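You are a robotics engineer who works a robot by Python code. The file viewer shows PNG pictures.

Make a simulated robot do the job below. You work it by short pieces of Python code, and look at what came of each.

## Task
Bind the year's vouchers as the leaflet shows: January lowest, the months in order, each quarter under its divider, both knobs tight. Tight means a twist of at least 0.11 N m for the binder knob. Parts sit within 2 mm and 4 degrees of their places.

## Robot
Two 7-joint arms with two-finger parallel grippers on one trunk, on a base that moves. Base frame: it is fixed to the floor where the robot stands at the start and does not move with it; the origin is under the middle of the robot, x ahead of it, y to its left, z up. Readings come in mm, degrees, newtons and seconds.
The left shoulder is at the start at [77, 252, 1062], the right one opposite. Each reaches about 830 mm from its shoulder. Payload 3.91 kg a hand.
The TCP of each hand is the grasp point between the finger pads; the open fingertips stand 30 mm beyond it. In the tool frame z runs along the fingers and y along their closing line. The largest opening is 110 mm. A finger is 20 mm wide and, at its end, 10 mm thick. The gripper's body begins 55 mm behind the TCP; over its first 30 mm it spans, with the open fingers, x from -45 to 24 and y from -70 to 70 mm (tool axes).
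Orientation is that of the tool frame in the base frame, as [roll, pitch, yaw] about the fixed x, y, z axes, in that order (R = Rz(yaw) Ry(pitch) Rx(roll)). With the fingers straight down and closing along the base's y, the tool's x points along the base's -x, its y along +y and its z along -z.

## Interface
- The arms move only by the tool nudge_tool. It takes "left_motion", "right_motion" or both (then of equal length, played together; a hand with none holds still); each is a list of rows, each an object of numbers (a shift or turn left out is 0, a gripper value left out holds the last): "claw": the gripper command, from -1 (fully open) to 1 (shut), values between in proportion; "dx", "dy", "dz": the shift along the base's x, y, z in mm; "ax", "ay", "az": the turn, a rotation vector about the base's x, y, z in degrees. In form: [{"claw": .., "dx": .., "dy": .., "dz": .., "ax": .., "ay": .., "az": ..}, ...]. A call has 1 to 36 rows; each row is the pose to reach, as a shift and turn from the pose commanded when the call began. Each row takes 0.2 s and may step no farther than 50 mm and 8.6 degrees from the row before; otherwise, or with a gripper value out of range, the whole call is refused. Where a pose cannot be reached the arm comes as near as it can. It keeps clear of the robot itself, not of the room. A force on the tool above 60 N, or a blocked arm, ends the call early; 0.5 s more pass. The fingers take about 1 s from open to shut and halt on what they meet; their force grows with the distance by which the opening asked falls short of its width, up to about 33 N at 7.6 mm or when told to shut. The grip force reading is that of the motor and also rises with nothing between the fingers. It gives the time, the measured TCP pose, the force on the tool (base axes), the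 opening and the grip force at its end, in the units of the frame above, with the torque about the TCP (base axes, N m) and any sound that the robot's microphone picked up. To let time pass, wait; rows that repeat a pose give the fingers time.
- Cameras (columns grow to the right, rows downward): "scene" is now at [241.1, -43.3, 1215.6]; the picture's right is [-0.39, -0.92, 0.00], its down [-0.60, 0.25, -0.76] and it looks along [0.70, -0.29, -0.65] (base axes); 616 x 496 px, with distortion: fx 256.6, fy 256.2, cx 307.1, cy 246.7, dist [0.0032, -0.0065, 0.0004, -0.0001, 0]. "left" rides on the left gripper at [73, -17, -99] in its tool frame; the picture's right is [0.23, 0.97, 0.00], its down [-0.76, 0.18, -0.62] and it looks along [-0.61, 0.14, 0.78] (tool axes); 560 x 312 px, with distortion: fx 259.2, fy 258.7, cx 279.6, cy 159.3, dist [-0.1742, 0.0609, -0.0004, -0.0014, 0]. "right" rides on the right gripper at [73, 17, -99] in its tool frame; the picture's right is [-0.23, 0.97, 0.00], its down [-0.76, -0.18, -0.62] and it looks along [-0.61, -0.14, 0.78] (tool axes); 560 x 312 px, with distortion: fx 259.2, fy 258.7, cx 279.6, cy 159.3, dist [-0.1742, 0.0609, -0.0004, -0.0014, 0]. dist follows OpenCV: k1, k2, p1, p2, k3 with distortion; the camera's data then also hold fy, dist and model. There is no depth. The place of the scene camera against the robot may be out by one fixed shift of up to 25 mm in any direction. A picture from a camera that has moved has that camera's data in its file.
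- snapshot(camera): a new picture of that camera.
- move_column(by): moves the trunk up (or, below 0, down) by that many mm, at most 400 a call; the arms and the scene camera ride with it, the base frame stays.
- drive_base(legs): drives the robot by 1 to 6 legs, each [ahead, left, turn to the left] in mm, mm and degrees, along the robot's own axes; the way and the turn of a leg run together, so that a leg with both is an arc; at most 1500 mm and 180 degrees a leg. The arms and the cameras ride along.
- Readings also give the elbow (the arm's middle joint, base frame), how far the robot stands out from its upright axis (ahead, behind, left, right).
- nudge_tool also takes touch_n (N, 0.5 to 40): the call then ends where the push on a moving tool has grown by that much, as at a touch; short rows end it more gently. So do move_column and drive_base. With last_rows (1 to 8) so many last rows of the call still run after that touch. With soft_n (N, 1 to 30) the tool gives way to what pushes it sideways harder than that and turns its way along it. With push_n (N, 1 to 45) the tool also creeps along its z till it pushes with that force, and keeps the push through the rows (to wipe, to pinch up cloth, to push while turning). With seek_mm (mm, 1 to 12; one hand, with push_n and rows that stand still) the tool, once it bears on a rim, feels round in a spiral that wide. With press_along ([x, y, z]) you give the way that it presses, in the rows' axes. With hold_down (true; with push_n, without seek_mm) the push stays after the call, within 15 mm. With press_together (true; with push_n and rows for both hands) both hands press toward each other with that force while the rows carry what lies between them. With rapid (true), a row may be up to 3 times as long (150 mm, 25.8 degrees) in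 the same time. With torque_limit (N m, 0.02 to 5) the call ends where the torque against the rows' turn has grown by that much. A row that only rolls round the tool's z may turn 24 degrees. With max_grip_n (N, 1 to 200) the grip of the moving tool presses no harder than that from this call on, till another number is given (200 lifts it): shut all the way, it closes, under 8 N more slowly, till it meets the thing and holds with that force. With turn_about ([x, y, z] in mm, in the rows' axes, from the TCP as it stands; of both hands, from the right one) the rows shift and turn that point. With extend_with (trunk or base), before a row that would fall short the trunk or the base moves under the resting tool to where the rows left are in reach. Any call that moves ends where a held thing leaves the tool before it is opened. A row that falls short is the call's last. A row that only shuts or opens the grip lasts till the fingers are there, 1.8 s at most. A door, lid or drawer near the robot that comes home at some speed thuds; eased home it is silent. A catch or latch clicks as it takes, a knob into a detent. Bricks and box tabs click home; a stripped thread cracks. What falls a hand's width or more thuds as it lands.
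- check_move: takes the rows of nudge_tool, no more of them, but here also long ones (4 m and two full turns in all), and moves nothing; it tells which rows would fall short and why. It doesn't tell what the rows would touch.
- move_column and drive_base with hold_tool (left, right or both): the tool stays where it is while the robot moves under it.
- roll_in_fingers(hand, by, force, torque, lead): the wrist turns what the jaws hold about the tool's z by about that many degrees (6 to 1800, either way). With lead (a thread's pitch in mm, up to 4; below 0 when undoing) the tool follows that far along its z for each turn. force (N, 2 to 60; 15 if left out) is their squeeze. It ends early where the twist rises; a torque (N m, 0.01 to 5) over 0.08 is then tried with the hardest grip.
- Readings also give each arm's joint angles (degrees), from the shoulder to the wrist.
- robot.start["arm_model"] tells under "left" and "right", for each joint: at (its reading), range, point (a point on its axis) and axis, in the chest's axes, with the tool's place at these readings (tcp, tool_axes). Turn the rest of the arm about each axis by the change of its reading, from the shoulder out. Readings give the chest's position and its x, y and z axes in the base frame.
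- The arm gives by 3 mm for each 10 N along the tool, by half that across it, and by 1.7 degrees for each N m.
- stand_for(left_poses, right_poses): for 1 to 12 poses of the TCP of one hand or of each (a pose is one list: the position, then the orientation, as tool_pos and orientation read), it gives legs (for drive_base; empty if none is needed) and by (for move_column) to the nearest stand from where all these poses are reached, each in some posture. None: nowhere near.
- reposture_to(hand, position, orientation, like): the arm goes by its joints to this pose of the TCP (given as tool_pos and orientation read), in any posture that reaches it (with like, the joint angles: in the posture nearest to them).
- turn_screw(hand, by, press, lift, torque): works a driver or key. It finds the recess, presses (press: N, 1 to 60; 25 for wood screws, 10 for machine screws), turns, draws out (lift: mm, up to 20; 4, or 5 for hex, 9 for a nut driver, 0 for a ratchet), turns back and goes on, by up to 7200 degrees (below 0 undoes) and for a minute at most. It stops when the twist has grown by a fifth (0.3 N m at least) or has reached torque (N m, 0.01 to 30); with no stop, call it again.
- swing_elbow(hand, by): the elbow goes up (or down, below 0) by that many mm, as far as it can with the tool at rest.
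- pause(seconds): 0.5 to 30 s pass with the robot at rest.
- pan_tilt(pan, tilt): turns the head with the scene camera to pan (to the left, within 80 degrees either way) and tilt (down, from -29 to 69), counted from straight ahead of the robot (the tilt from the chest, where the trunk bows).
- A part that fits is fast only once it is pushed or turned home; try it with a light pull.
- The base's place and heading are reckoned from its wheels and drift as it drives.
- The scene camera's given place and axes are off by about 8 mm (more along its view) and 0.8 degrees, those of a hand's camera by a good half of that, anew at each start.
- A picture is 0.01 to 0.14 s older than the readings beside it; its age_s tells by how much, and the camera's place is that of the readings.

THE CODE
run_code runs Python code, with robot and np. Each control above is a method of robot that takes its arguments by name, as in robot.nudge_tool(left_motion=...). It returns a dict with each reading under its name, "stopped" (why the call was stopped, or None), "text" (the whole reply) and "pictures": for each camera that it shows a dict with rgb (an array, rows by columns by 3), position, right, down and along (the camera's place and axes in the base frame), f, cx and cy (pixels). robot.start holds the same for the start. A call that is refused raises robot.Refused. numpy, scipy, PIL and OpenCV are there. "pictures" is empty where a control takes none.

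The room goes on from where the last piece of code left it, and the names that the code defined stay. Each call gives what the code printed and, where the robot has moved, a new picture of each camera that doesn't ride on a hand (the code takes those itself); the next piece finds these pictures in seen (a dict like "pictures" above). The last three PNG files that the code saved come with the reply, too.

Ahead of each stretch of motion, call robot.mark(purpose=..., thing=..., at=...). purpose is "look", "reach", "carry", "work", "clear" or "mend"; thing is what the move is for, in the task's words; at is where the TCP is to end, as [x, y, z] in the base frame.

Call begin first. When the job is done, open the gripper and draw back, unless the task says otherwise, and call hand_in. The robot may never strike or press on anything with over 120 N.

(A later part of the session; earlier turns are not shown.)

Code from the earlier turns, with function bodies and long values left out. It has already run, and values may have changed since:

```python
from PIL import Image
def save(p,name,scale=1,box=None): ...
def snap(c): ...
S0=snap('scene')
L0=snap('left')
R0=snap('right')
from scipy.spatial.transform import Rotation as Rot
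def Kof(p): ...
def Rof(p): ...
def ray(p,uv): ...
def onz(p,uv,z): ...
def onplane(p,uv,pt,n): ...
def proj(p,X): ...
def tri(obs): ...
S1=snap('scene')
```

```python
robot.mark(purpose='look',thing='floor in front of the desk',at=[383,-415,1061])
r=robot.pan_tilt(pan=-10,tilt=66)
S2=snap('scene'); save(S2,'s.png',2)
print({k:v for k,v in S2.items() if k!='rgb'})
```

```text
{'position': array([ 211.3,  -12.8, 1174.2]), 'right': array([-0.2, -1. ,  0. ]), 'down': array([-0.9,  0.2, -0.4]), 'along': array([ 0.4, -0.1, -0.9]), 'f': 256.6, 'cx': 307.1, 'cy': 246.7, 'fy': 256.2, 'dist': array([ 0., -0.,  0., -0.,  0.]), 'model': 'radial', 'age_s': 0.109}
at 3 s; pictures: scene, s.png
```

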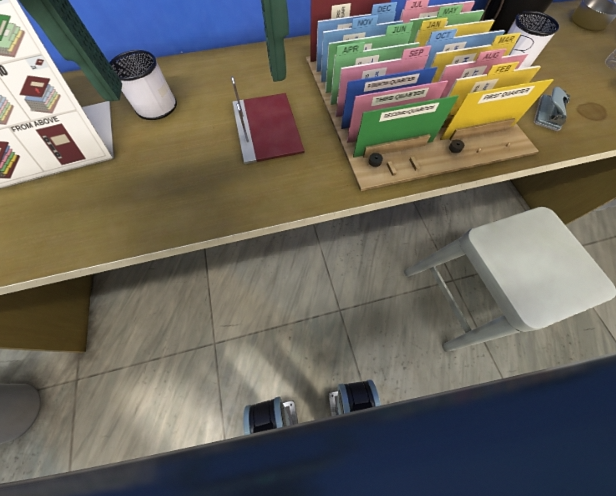

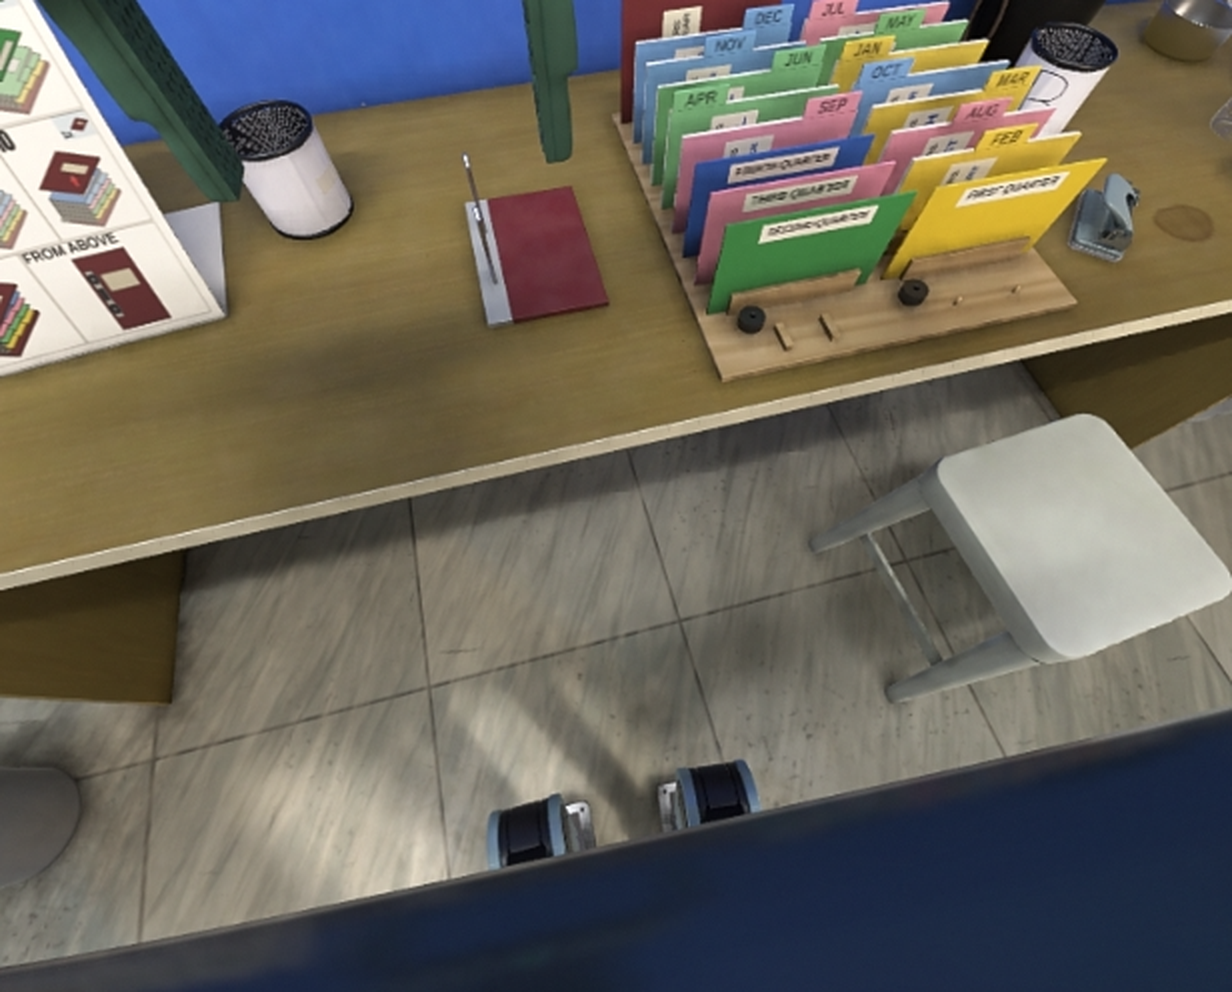

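```python
np.set_printoptions(precision=2,suppress=True)
from PIL import ImageDraw
def pose(r,h):
    return np.array(r[h+'_tool_pos'],float),Rot.from_euler('xyz',r[h+'_orientation'],degrees=True).as_matrix()
def draw(p,segs,name,scale=2,box=None,pts=()):
    im=Image.fromarray(p['rgb']); box=box or (0,0,im.width,im.height)
    im=im.crop(box); im=im.resize((int(im.width*scale),int(im.height*scale)),Image.LANCZOS); d=ImageDraw.Draw(im)
    f=lambda X:(proj(p,X)+0.5-np.array(box[:2]))*scale
    for s in segs:
        a,b=np.array(s[0],float),np.array(s[1],float)
        X=np.array([a+(b-a)*t for t in np.linspace(0,1,8)])
        if ((X-p['position'])@p['along']).min()<5: continue
        d.line([tuple(q) for q in f(X)],fill=s[2] if len(s)>2 else 'red',width=1)
    for X in pts:
        q=f(X)[0]; d.ellipse([q[0]-3,q[1]-3,q[0]+3,q[1]+3],outline='cyan')
    im.save(name)
def boxsegs(P,R,lo,hi,col='red'):
    c=[P+R@np.array([x,y,z]) for x in (lo[0],hi[0]) for y in (lo[1],hi[1]) for z in (lo[2],hi[2])]
    return [(c[i],c[j],col) for i in range(8) for j in range(i) if bin(i^j).count('1')==1]
segs=[]
for h in ('left','right'):
    P,R=pose(robot.start,h)
    segs+=boxsegs(P,R,(-45,-70,-85),(24,70,-55))+boxsegs(P,R,(-10,55,-55),(10,65,30),'yellow')+boxsegs(P,R,(-10,-65,-55),(10,-55,30),'yellow')
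draw(S0,segs,'s.png',2,pts=[L0['position'],R0['position']])
draw(S1,segs,'s2.png',2,pts=[L0['position'],R0['position']])
draw(R0,segs,'r.png',2)
print(proj(S0,[L0['position'],R0['position']]),proj(S1,[L0['position']]))
```

```text
[[  4.35 183.53]
 [699.13 129.59]] [[626.79 136.03]]
at 3 s; pictures: s.png, s2.png, r.png
```

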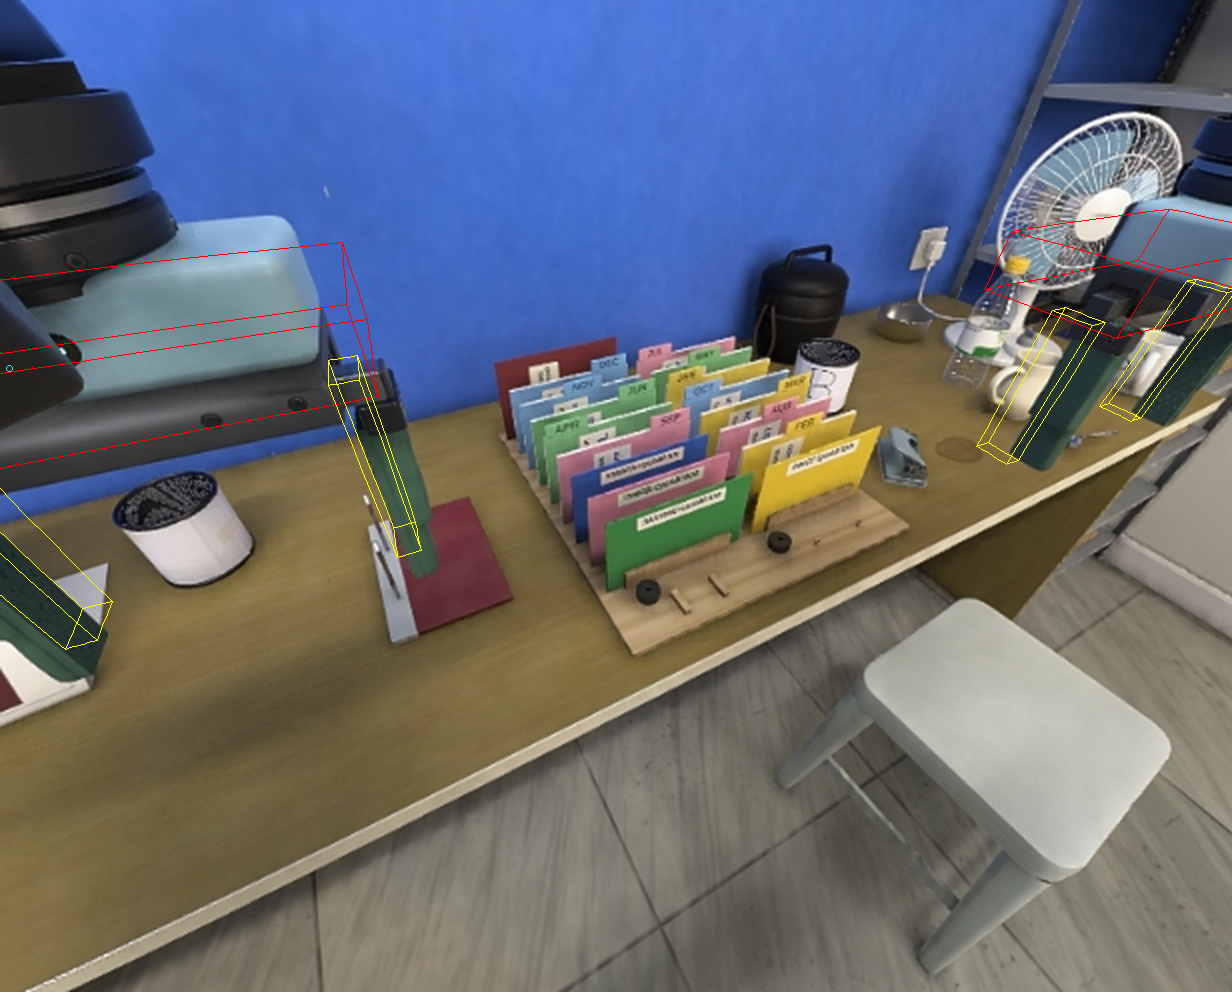

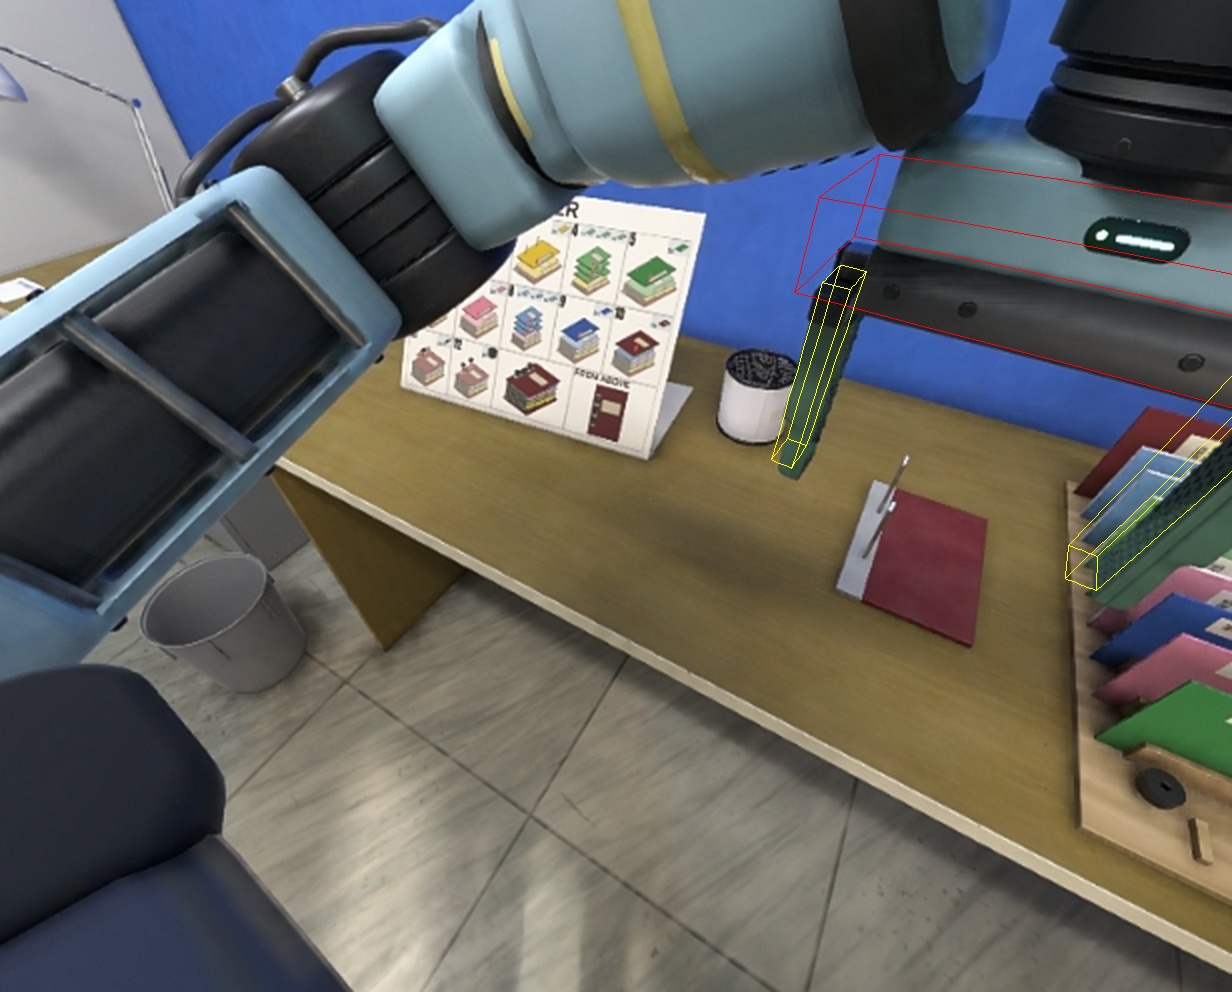

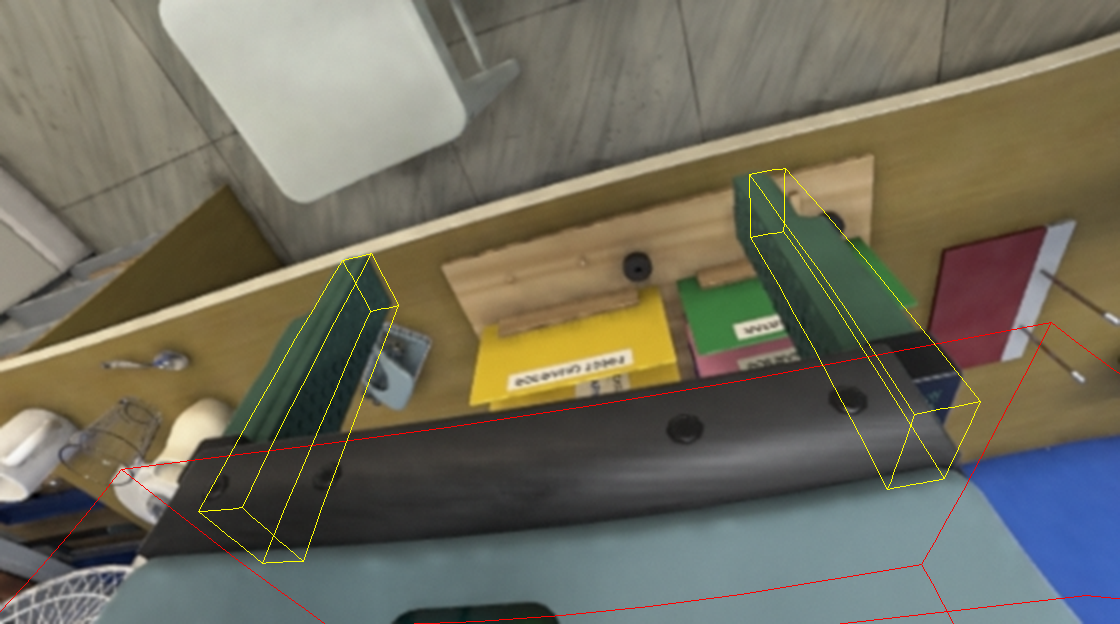

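```python
from scipy.optimize import least_squares
AM=robot.start['arm_model']
def rv(v): return Rot.from_rotvec(np.radians(v)).as_matrix()
def fk(h,q,chest=None):
    m=AM[h]; R=np.eye(3); t=np.zeros(3); pts=[]
    for i in range(7):
        p=np.array(m['point'][i]); a=np.array(m['axis'][i]); a=a/np.linalg.norm(a)
        pts.append(R@p+t)
        Ri=rv(a*(q[i]-m['at'][i])); t=t+R@(p-Ri@p); R=R@Ri
    P=R@np.array(m['tcp'])+t; T=R@np.array(m['tool_axes']).T
    if chest is not None:
        c,C=chest; return c+C@P,C@T,np.array([c+C@p for p in pts])
    return P,T,np.array(pts)
def chest_of(r): return np.array(r['chest position']),np.array(r['chest axes']).T
ch0=chest_of(robot.start)
for h in('left','right'):
    P,T,pts=fk(h,robot.start[h+'_joint angles'],ch0); print(P,T.round(2).tolist(),pts.round(0).tolist())
def chest_at(x,y,hd,dz=0):
    Z=rv([0,0,hd]); return Z@(ch0[0]-[1,-2.8,0])+[x,y,dz],Z@ch0[1]
def ik(h,P,T,chest,q0,w=0.02,elb=None):
    lo,hi=np.array(AM[h]['range']).T
    def f(q):
        p,t,pts=fk(h,q,chest)
        e=list(p-P)+list(Rot.from_matrix(t@T.T).as_rotvec()*300)+list(w*(q-q0))
        if elb is not None: e.append(0.3*(pts[3][2]-elb))
        return e
    s=least_squares(f,np.clip(q0,lo+1,hi-1),bounds=(lo,hi),max_nfev=60)
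    p,t,pts=fk(h,s.x,chest)
    return s.x,np.linalg.norm(p-P),np.degrees(Rot.from_matrix(t@T.T).magnitude()),pts
Z=np.array([0,0,1.])
def uvv(psi): 
    a=np.radians(psi); return np.array([np.cos(a),np.sin(a),0]),np.array([-np.sin(a),np.cos(a),0])
def Tpick(psi,al):
    u,v=uvv(psi); a=np.radians(al); z=np.sin(a)*v-np.cos(a)*Z; y=-u; return np.array([np.cross(y,z),y,z]).T
def Tplace(psi,al,tilt=0):
    u,v=uvv(psi); a=np.radians(al); z=np.sin(a)*u+np.cos(a)*v; y=Z; return rv(-u*tilt)@np.array([np.cross(y,z),y,z]).T
q0=np.array(robot.start['right_joint angles'])
for st in [(230,0,4),(280,0,4),(280,-80,4),(280,-100,15)]:
    ch=chest_at(*st); print('stand',st)
    for nm,P,T in [('JUL up',(890,-490,1000),Tpick(4,20)),('cover',(925,-280,875),Tpick(4,20)),('cover up',(925,-280,1010),Tpick(4,20)),('Q2',(592,-310,875),Tpick(4,20)),('Q2 up',(592,-310,1010),Tpick(4,20)),('Q1',(606,-510,875),Tpick(4,20)),('place',(628,-16,850),Tplace(-23,20)),('place',(628,-16,820),Tplace(-23,20))]:
        q,e,ea,pts=ik('right',np.array(P,float),T,ch,q0); print(nm,q.round(0),round(e,1),round(ea,1),pts[3].round(0),pts[5].round(0))
```

```text
[ 430.01   39.61 1076.33] [[-1.0, 0.0, -0.0], [0.0, 1.0, 0.0], [0.0, 0.0, -1.0]] [[77.0, 182.0, 1063.0], [77.0, 252.0, 1063.0], [172.0, 278.0, 1078.0], [398.0, 314.0, 1129.0], [428.0, 229.0, 1177.0], [430.0, 40.0, 1266.0], [430.0, 40.0, 1211.0]]
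[ 383.63 -416.05 1061.84] [[-1.0, -0.0, -0.0], [-0.0, 1.0, 0.0], [0.0, 0.0, -1.0]] [[77.0, -182.0, 1063.0], [77.0, -252.0, 1063.0], [78.0, -344.0, 1103.0], [111.0, -553.0, 1205.0], [206.0, -525.0, 1230.0], [384.0, -416.0, 1252.0], [384.0, -416.0, 1197.0]]
stand (230, 0, 4)
JUL up [ -41.  144.   42.   11.  148. -104. -115.] 13.6 1.6 [ 611. -401. 1122.] [ 878. -547. 1177.]
cover [-49. 147.  64.  45. 131. -78. -86.] 0.1 0.0 [ 626. -381. 1094.] [ 930. -345. 1053.]
cover up [-46. 147.  90.  41. 112. -98. -78.] 5.3 0.6 [ 622. -379. 1124.] [ 922. -346. 1187.]
Q2 [ 19.  80.  17. 135. 100. -85. -48.] 0.0 0.0 [ 362. -571. 1009.] [ 597. -375. 1053.]
Q2 up [ 29.  95.  27. 129. 123. -91. -45.] 0.0 0.0 [ 375. -571. 1101.] [ 597. -375. 1188.]
Q1 [   8.   67.   43.  105.   94. -110.  -84.] 0.0 0.0 [ 319. -559.  954.] [ 611. -575. 1053.]
place [ 41.  42. -56. 137. 146.  29. -28.] 0.0 0.0 [ 395. -442.  804.] [ 498. -155.  850.]
place [ 37.  40. -54. 133. 139.  24. -24.] 0.0 0.0 [ 375. -437.  795.] [ 498. -155.  820.]
stand (280, 0, 4)
JUL up [ -28.  130.   47.   42.  136.  -96. -103.] 0.0 0.0 [ 598. -471. 1158.] [ 895. -555. 1178.]
cover [-40. 138.  53.  67. 133. -69. -79.] 0.0 0.0 [ 643. -430. 1128.] [ 930. -345. 1053.]
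cover up [-28. 140.  55.  62. 136. -83. -77.] 0.0 0.0 [ 630. -419. 1184.] [ 930. -345. 1188.]
Q2 [  9.  66.  32. 143.  98. -98. -45.] 0.0 0.0 [ 372. -556.  944.] [ 597. -375. 1053.]
Q2 up [  38.   80.   30.  138.  124. -105.  -34.] 0.0 0.0 [ 426. -571. 1022.] [ 597. -375. 1188.]
Q1 [  -1.   60.   55.  112.   94. -115.  -84.] 0.0 0.0 [ 329. -547.  931.] [ 611. -575. 1053.]
place [ 31.  41. -55. 143. 141.  30. -33.] 0.0 0.0 [ 397. -441.  794.] [ 498. -155.  850.]
place [ 26.  39. -53. 138. 134.  24. -28.] 0.0 0.0 [ 375. -436.  790.] [ 498. -155.  820.]
stand (280, -80, 4)
JUL up [-23. 128.  48.  61. 135. -88. -89.] 0.0 0.0 [ 586. -556. 1173.] [ 895. -555. 1178.]
cover [-40. 144.  56.  71. 131. -65. -69.] 0.0 0.0 [ 662. -477. 1131.] [ 930. -345. 1053.]
cover up [-29. 146.  58.  65. 136. -79. -68.] 0.0 0.0 [ 646. -467. 1190.] [ 930. -345. 1188.]
Q2 [  3. 106.  22. 144. 105. -57. -36.] 18.9 2.3 [ 470. -634. 1138.] [ 622. -381. 1052.]
Q2 up [ 22. 105.  36. 143. 129. -76. -31.] 0.0 0.0 [ 437. -637. 1158.] [ 597. -375. 1188.]
Q1 [   4.   58.   48.  126.   96. -112.  -69.] 0.0 0.0 [ 338. -622.  916.] [ 611. -575. 1053.]
place [-66. 147.  51. 141. 135.  70.  20.] 57.2 6.3 [ 670. -465. 1002.] [ 538. -214.  881.]
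place [ -1. -11. -28. 131.  44. -32.  25.] 0.0 0.0 [ 211. -259.  778.] [ 498. -155.  820.]
stand (280, -100, 15)
JUL up [ -2. 111.  34.  75. 127. -89. -81.] 0.0 0.0 [ 589. -592. 1158.] [ 895. -555. 1178.]
cover [-31. 128.  47.  85. 128. -60. -63.] 0.0 0.0 [ 683. -507. 1145.] [ 930. -345. 1053.]
cover up [-18. 130.  49.  80. 133. -76. -61.] 0.0 0.0 [ 665. -503. 1196.] [ 930. -345. 1188.]
Q2 [  5.  73.  31. 144. 100. -89. -33.] 49.6 5.9 [ 486. -637.  976.] [ 663. -394. 1047.]
Q2 up [ 38.  86.  33. 144. 129. -97. -17.] 25.0 2.3 [ 529. -636. 1057.] [ 625. -381. 1202.]
Q1 [ -14.   45.   71.  131.   98. -115.  -71.] 0.0 0.0 [ 341. -607.  907.] [ 611. -575. 1053.]
place [ 24.  24. -54. 139. 135.  37. -44.] 0.0 0.0 [ 421. -436.  749.] [ 498. -155.  850.]
place [ 20.  23. -52. 134. 130.  30. -39.] 0.0 0.0 [ 401. -439.  751.] [ 498. -155.  820.]
at 3 s; pictures: none, as the robot has not moved
```

```python
def show(r,keys=('stopped','left_tool_pos','left_orientation','left_contact_force','left_grip_width','right_tool_pos','right_orientation','right_contact_force','right_grip_width','right_joint angles','right_elbow','left_joint angles','left_elbow','chest position','chest axes','robot x, y, heading')):
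    for k in keys:
        if k in r: print(k,r[k])
robot.mark(purpose='reach',thing='vouchers in the rack',at=[640,-400,1160])
r=robot.move_column(by=90); print(r['text'])
```

```text
time: 4.9
left_tool_pos: [430.2, 40.0, 1164.4]
left_orientation: [179.9, -0.3, -179.9]
left_contact_force: [0.3, 0.3, 0.0]
left_moment: [0.0, 0.0, 0.0]
left_grip_width: 109.9
left_grasp_force: 0.2
left_joint angles: [124.3, 15.0, -65.7, 96.1, 102.9, -115.2, 85.9]
left_elbow: [382.0, 311.4, 1219.8]
right_tool_pos: [384.3, -417.1, 1151.0]
right_orientation: [180.0, 0.0, -179.9]
right_contact_force: [0.5, 1.2, -0.4]
right_moment: [0.02, 0.0, -0.02]
right_grip_width: 110.0
right_grasp_force: 0.1
right_joint angles: [20.2, 118.5, 19.6, 111.8, 121.5, -91.2, 28.3]
right_elbow: [103.3, -540.3, 1319.6]
trunk travel left (down, up): [-415.0, 99.0]
robot x, y, heading: [1.1, -2.8, 0.2]
stands out: [482.0, 284.0, 381.0, 619.0]
chest position: [41.9, -0.3, 1162.9]
chest axes: [[0.9053, 0.0001, -0.4247], [0.0, 1.0, 0.0001], [0.4247, -0.0001, 0.9053]]
head pan, tilt: [-10.0, 66.1]
at 5 s; pictures: scene
```

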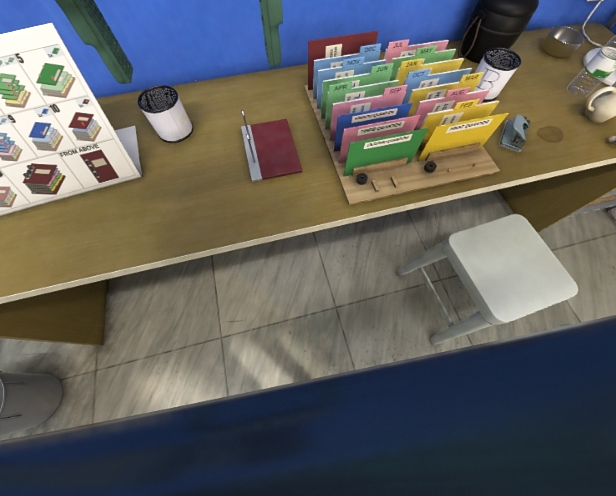

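```python
S3=seen['scene']; L3=snap('left'); R3=snap('right'); r3=r
r=robot.drive_base(legs=[[280,0,4]]); print(r['text'])
r4=r
S4=snap('scene'); L4=snap('left'); R4=snap('right')
save(S4,'s.png',2);save(L4,'l.png',2);save(R4,'r.png',2)
```

```text
time: 7.2
left_tool_pos: [708.3, 77.1, 1164.5]
left_orientation: [-180.0, 0.0, -176.3]
left_contact_force: [0.1, 0.0, 0.4]
left_moment: [-0.01, 0.0, -0.01]
left_grip_width: 109.9
left_grasp_force: 0.1
left_joint angles: [124.4, 15.0, -65.7, 96.1, 103.0, -115.2, 86.0]
left_elbow: [641.1, 347.8, 1221.5]
right_tool_pos: [690.4, -380.8, 1150.0]
right_orientation: [179.9, 0.0, -176.5]
right_contact_force: [0.2, 0.3, -0.5]
right_moment: [0.0, 0.0, -0.01]
right_grip_width: 110.0
right_grasp_force: 0.0
right_joint angles: [20.4, 118.4, 19.6, 111.9, 121.4, -91.3, 28.4]
right_elbow: [417.0, -521.4, 1318.0]
trunk travel left (down, up): [-416.0, 99.0]
robot x, y, heading: [276.3, 6.1, 3.7]
stands out: [482.0, 284.0, 381.0, 619.0]
chest position: [322.2, 13.5, 1163.2]
chest axes: [[0.9031, 0.0572, -0.4257], [-0.0632, 0.998, 0.0], [0.4248, 0.027, 0.9049]]
head pan, tilt: [-10.0, 66.1]
at 7 s; pictures: scene, s.png, l.png, r.png
```

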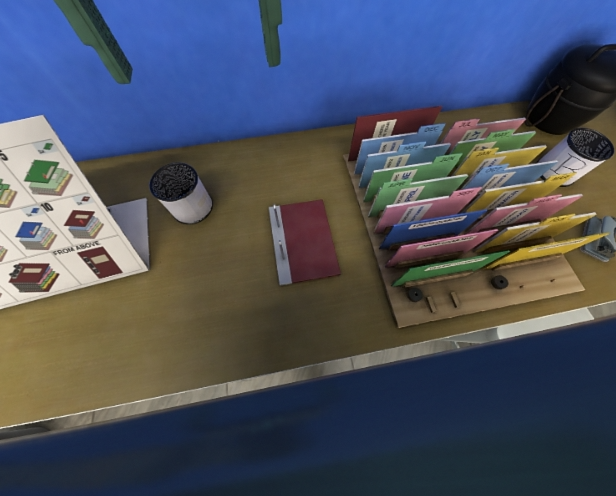

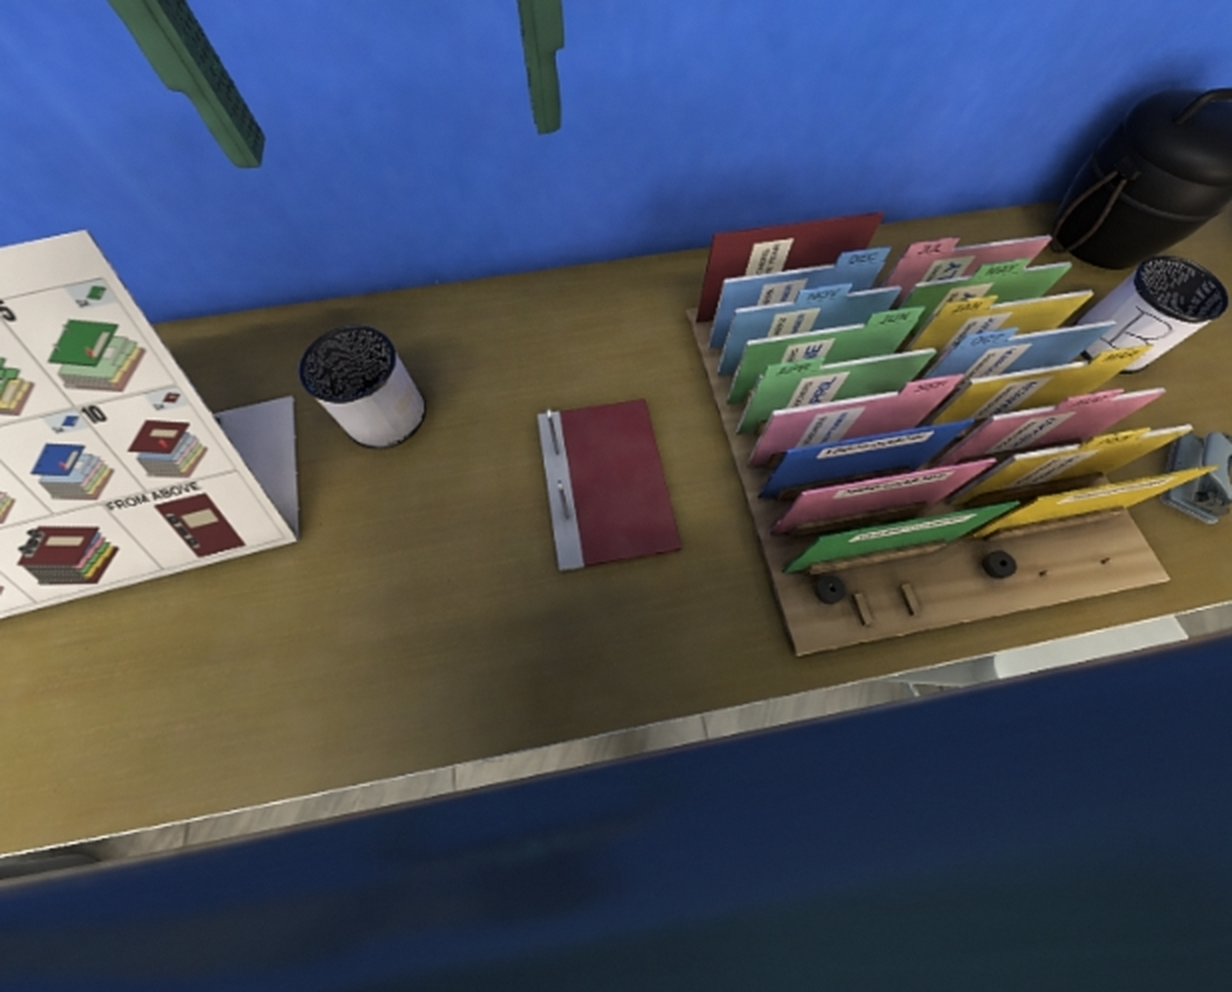

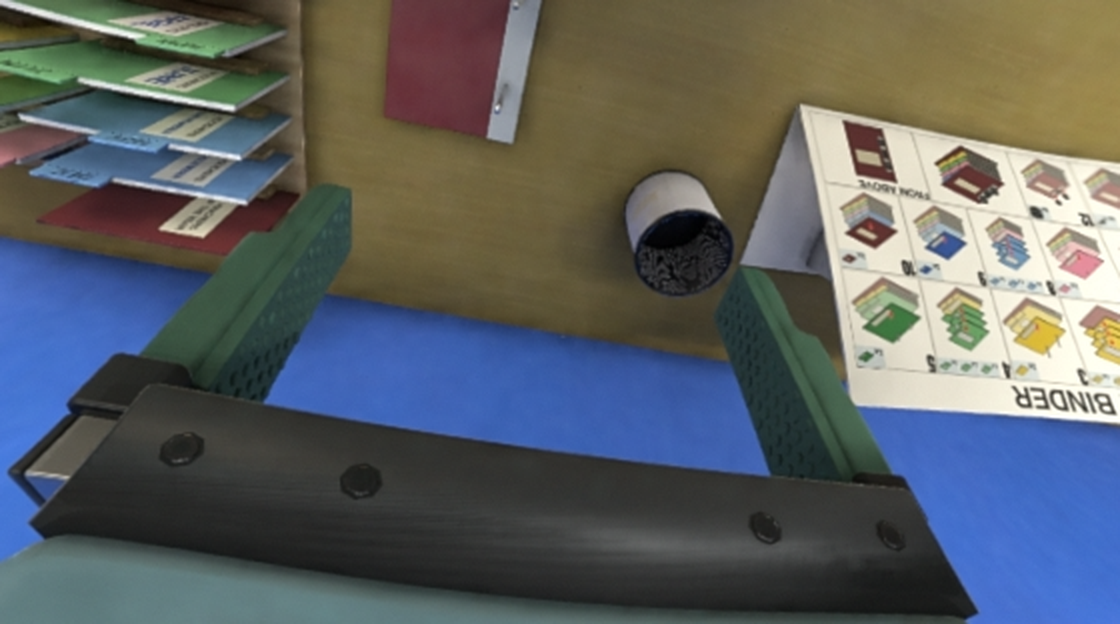

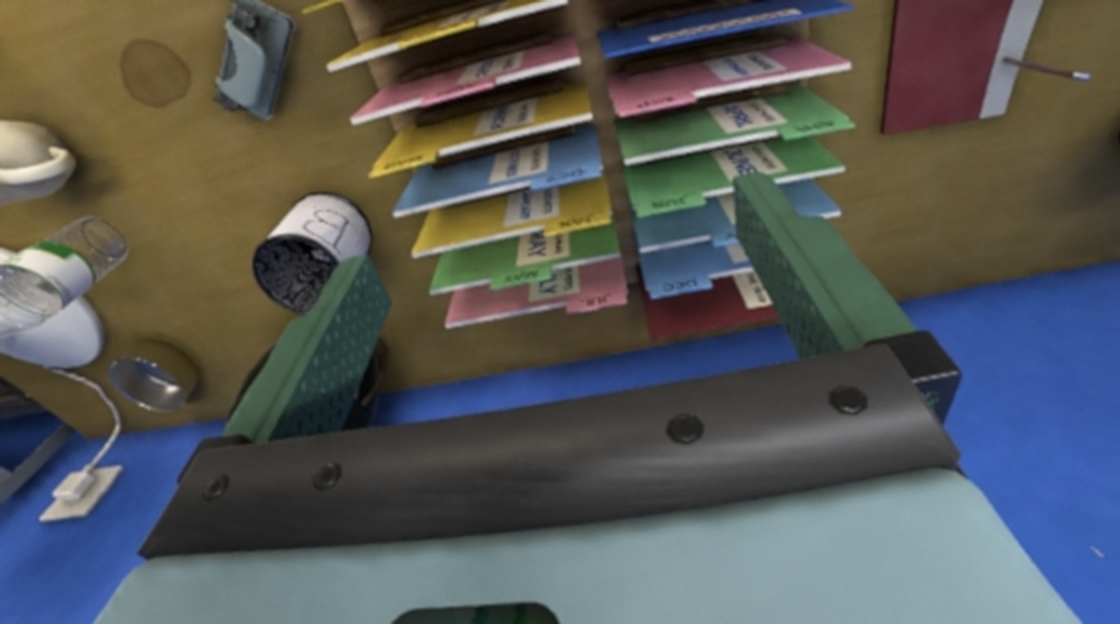

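```python
save(L4,'l.png',10,(355,80,465,200))
save(R4,'r.png',5,(150,0,440,185))
save(S4,'s.png',5,(335,95,616,335))
```

```text
at 7 s; pictures: l.png, r.png, s.png
```

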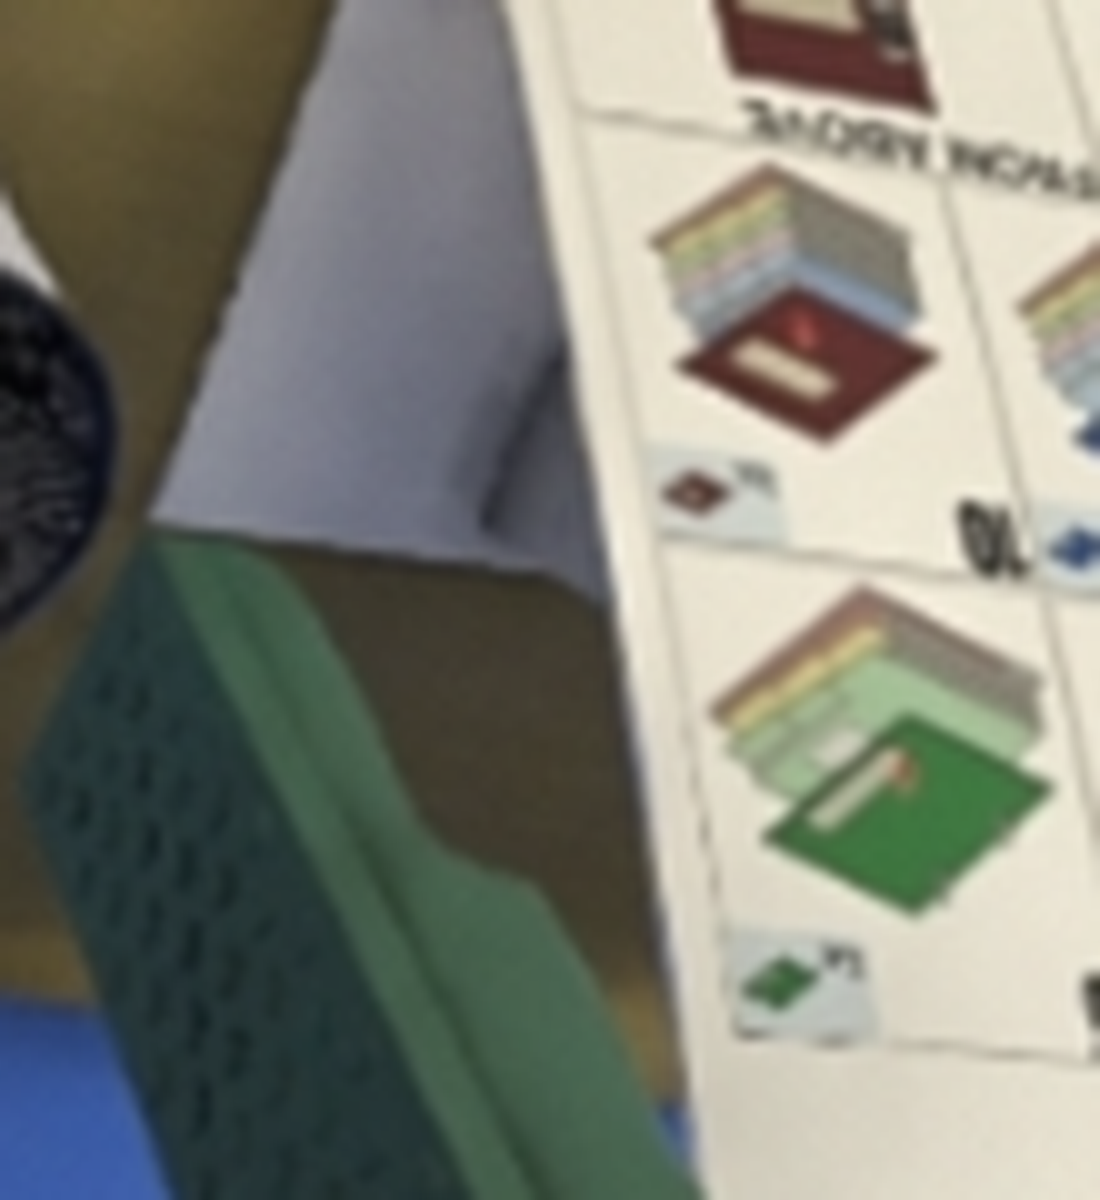

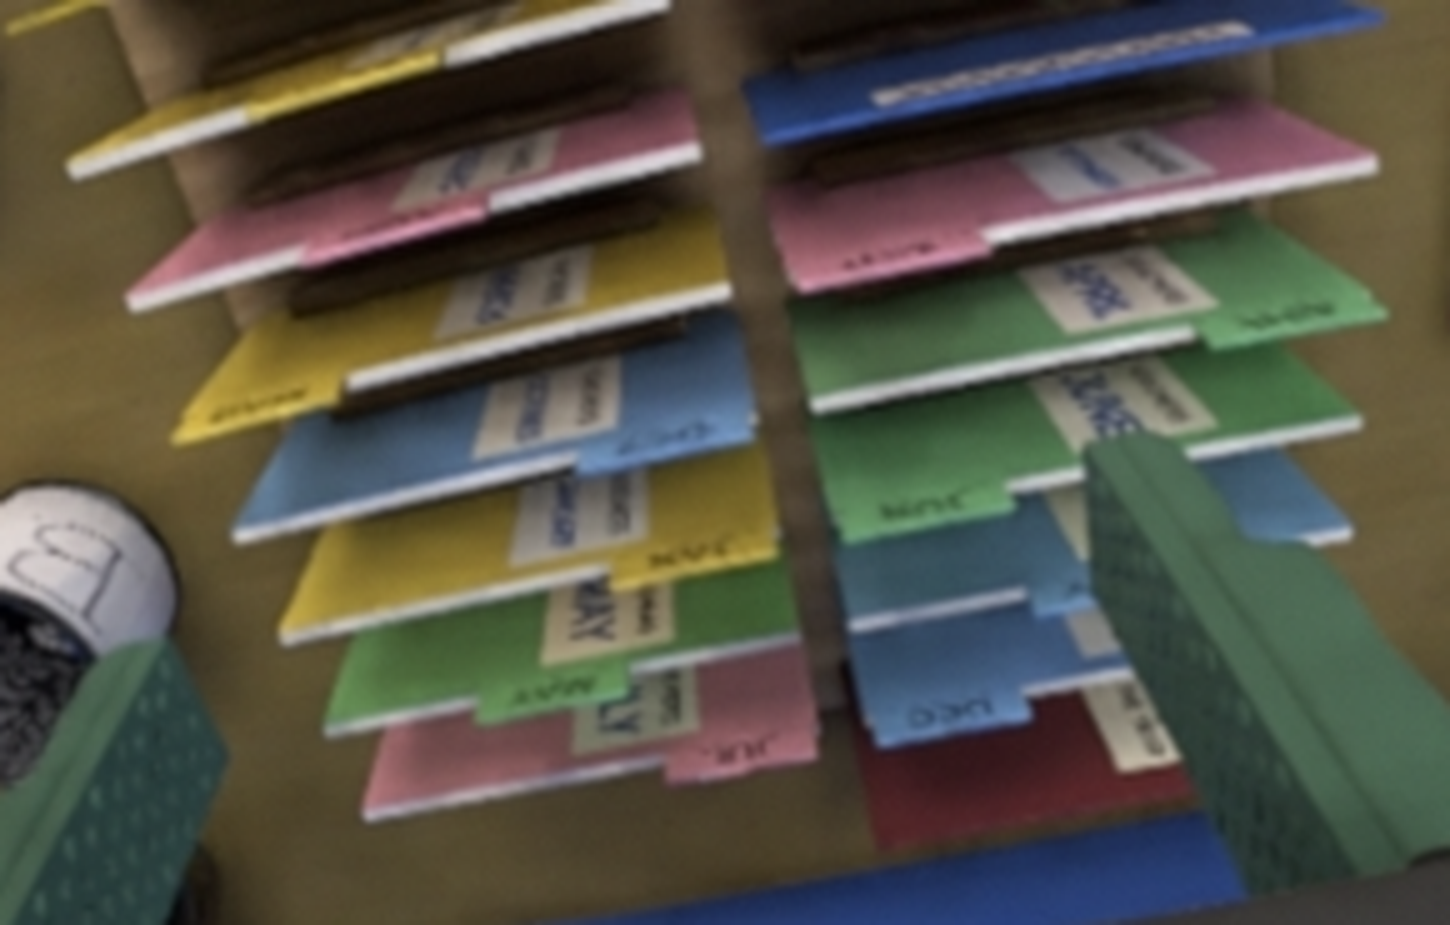

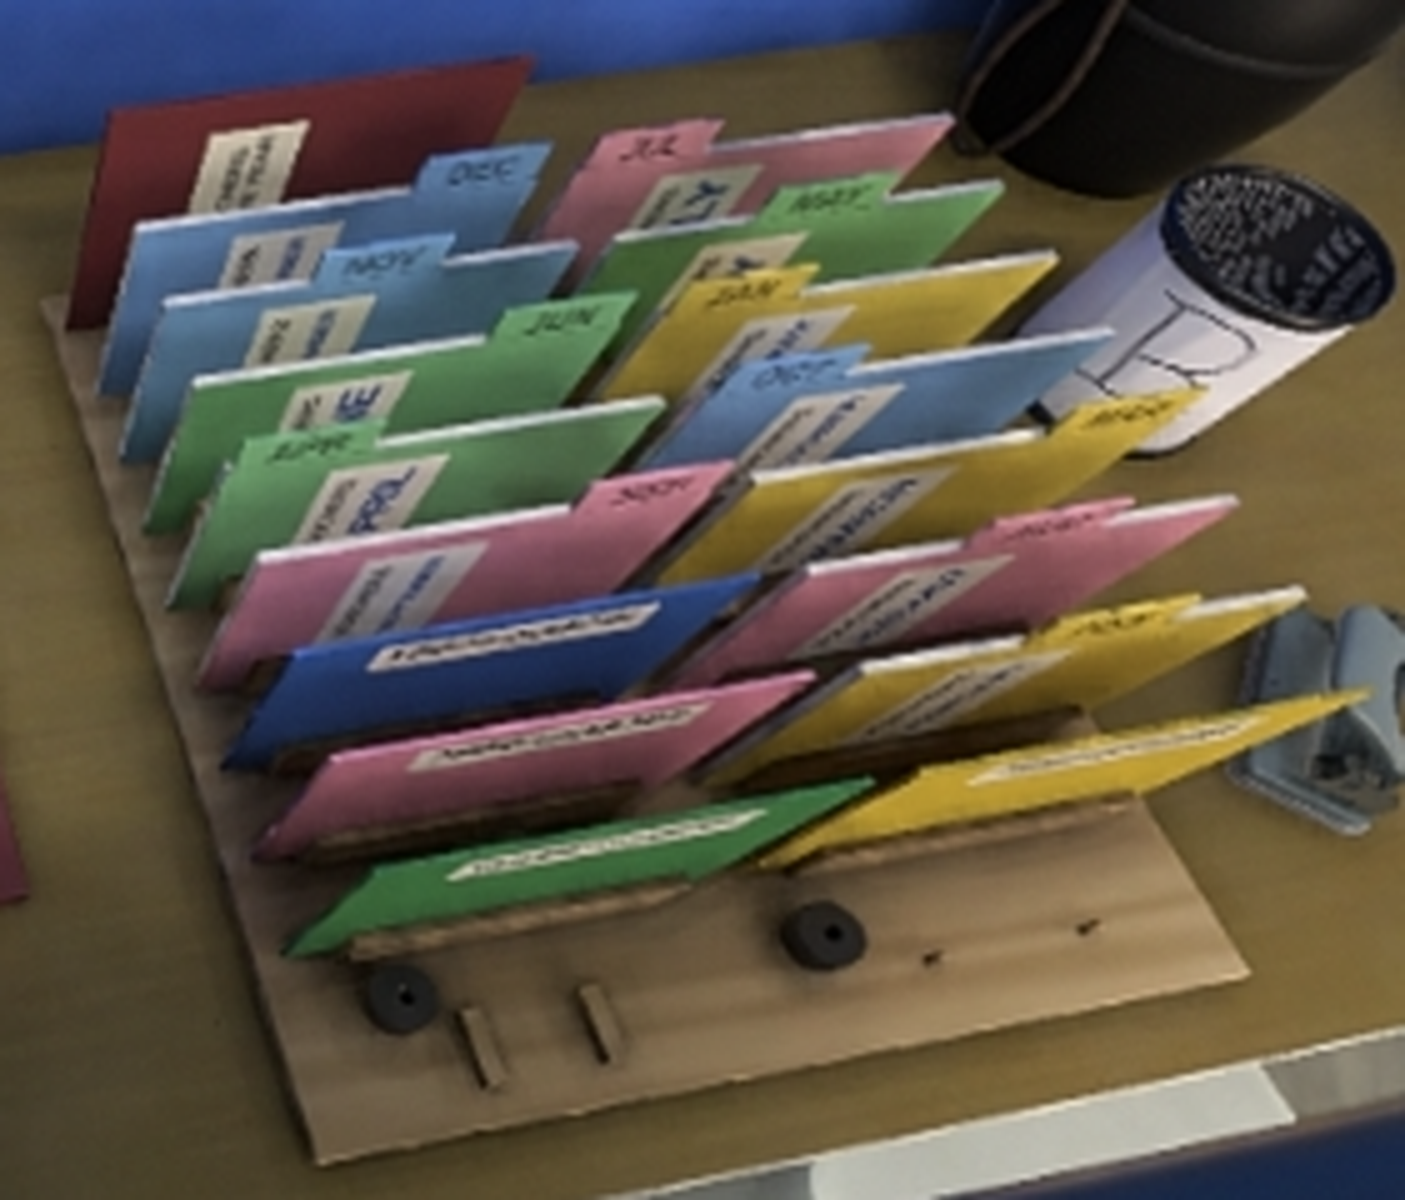

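```python
def bright(p,g=0.6):
    q=dict(p); q['rgb']=(255*(p['rgb']/255.)**g).astype(np.uint8); return q
save(bright(L4),'l.png',8,(0,0,170,150))
save(bright(S3),'s.png',5,(330,0,616,215))
save(bright(R4),'r.png',6,(0,0,230,270))
```

```text
at 7 s; pictures: l.png, s.png, r.png
```

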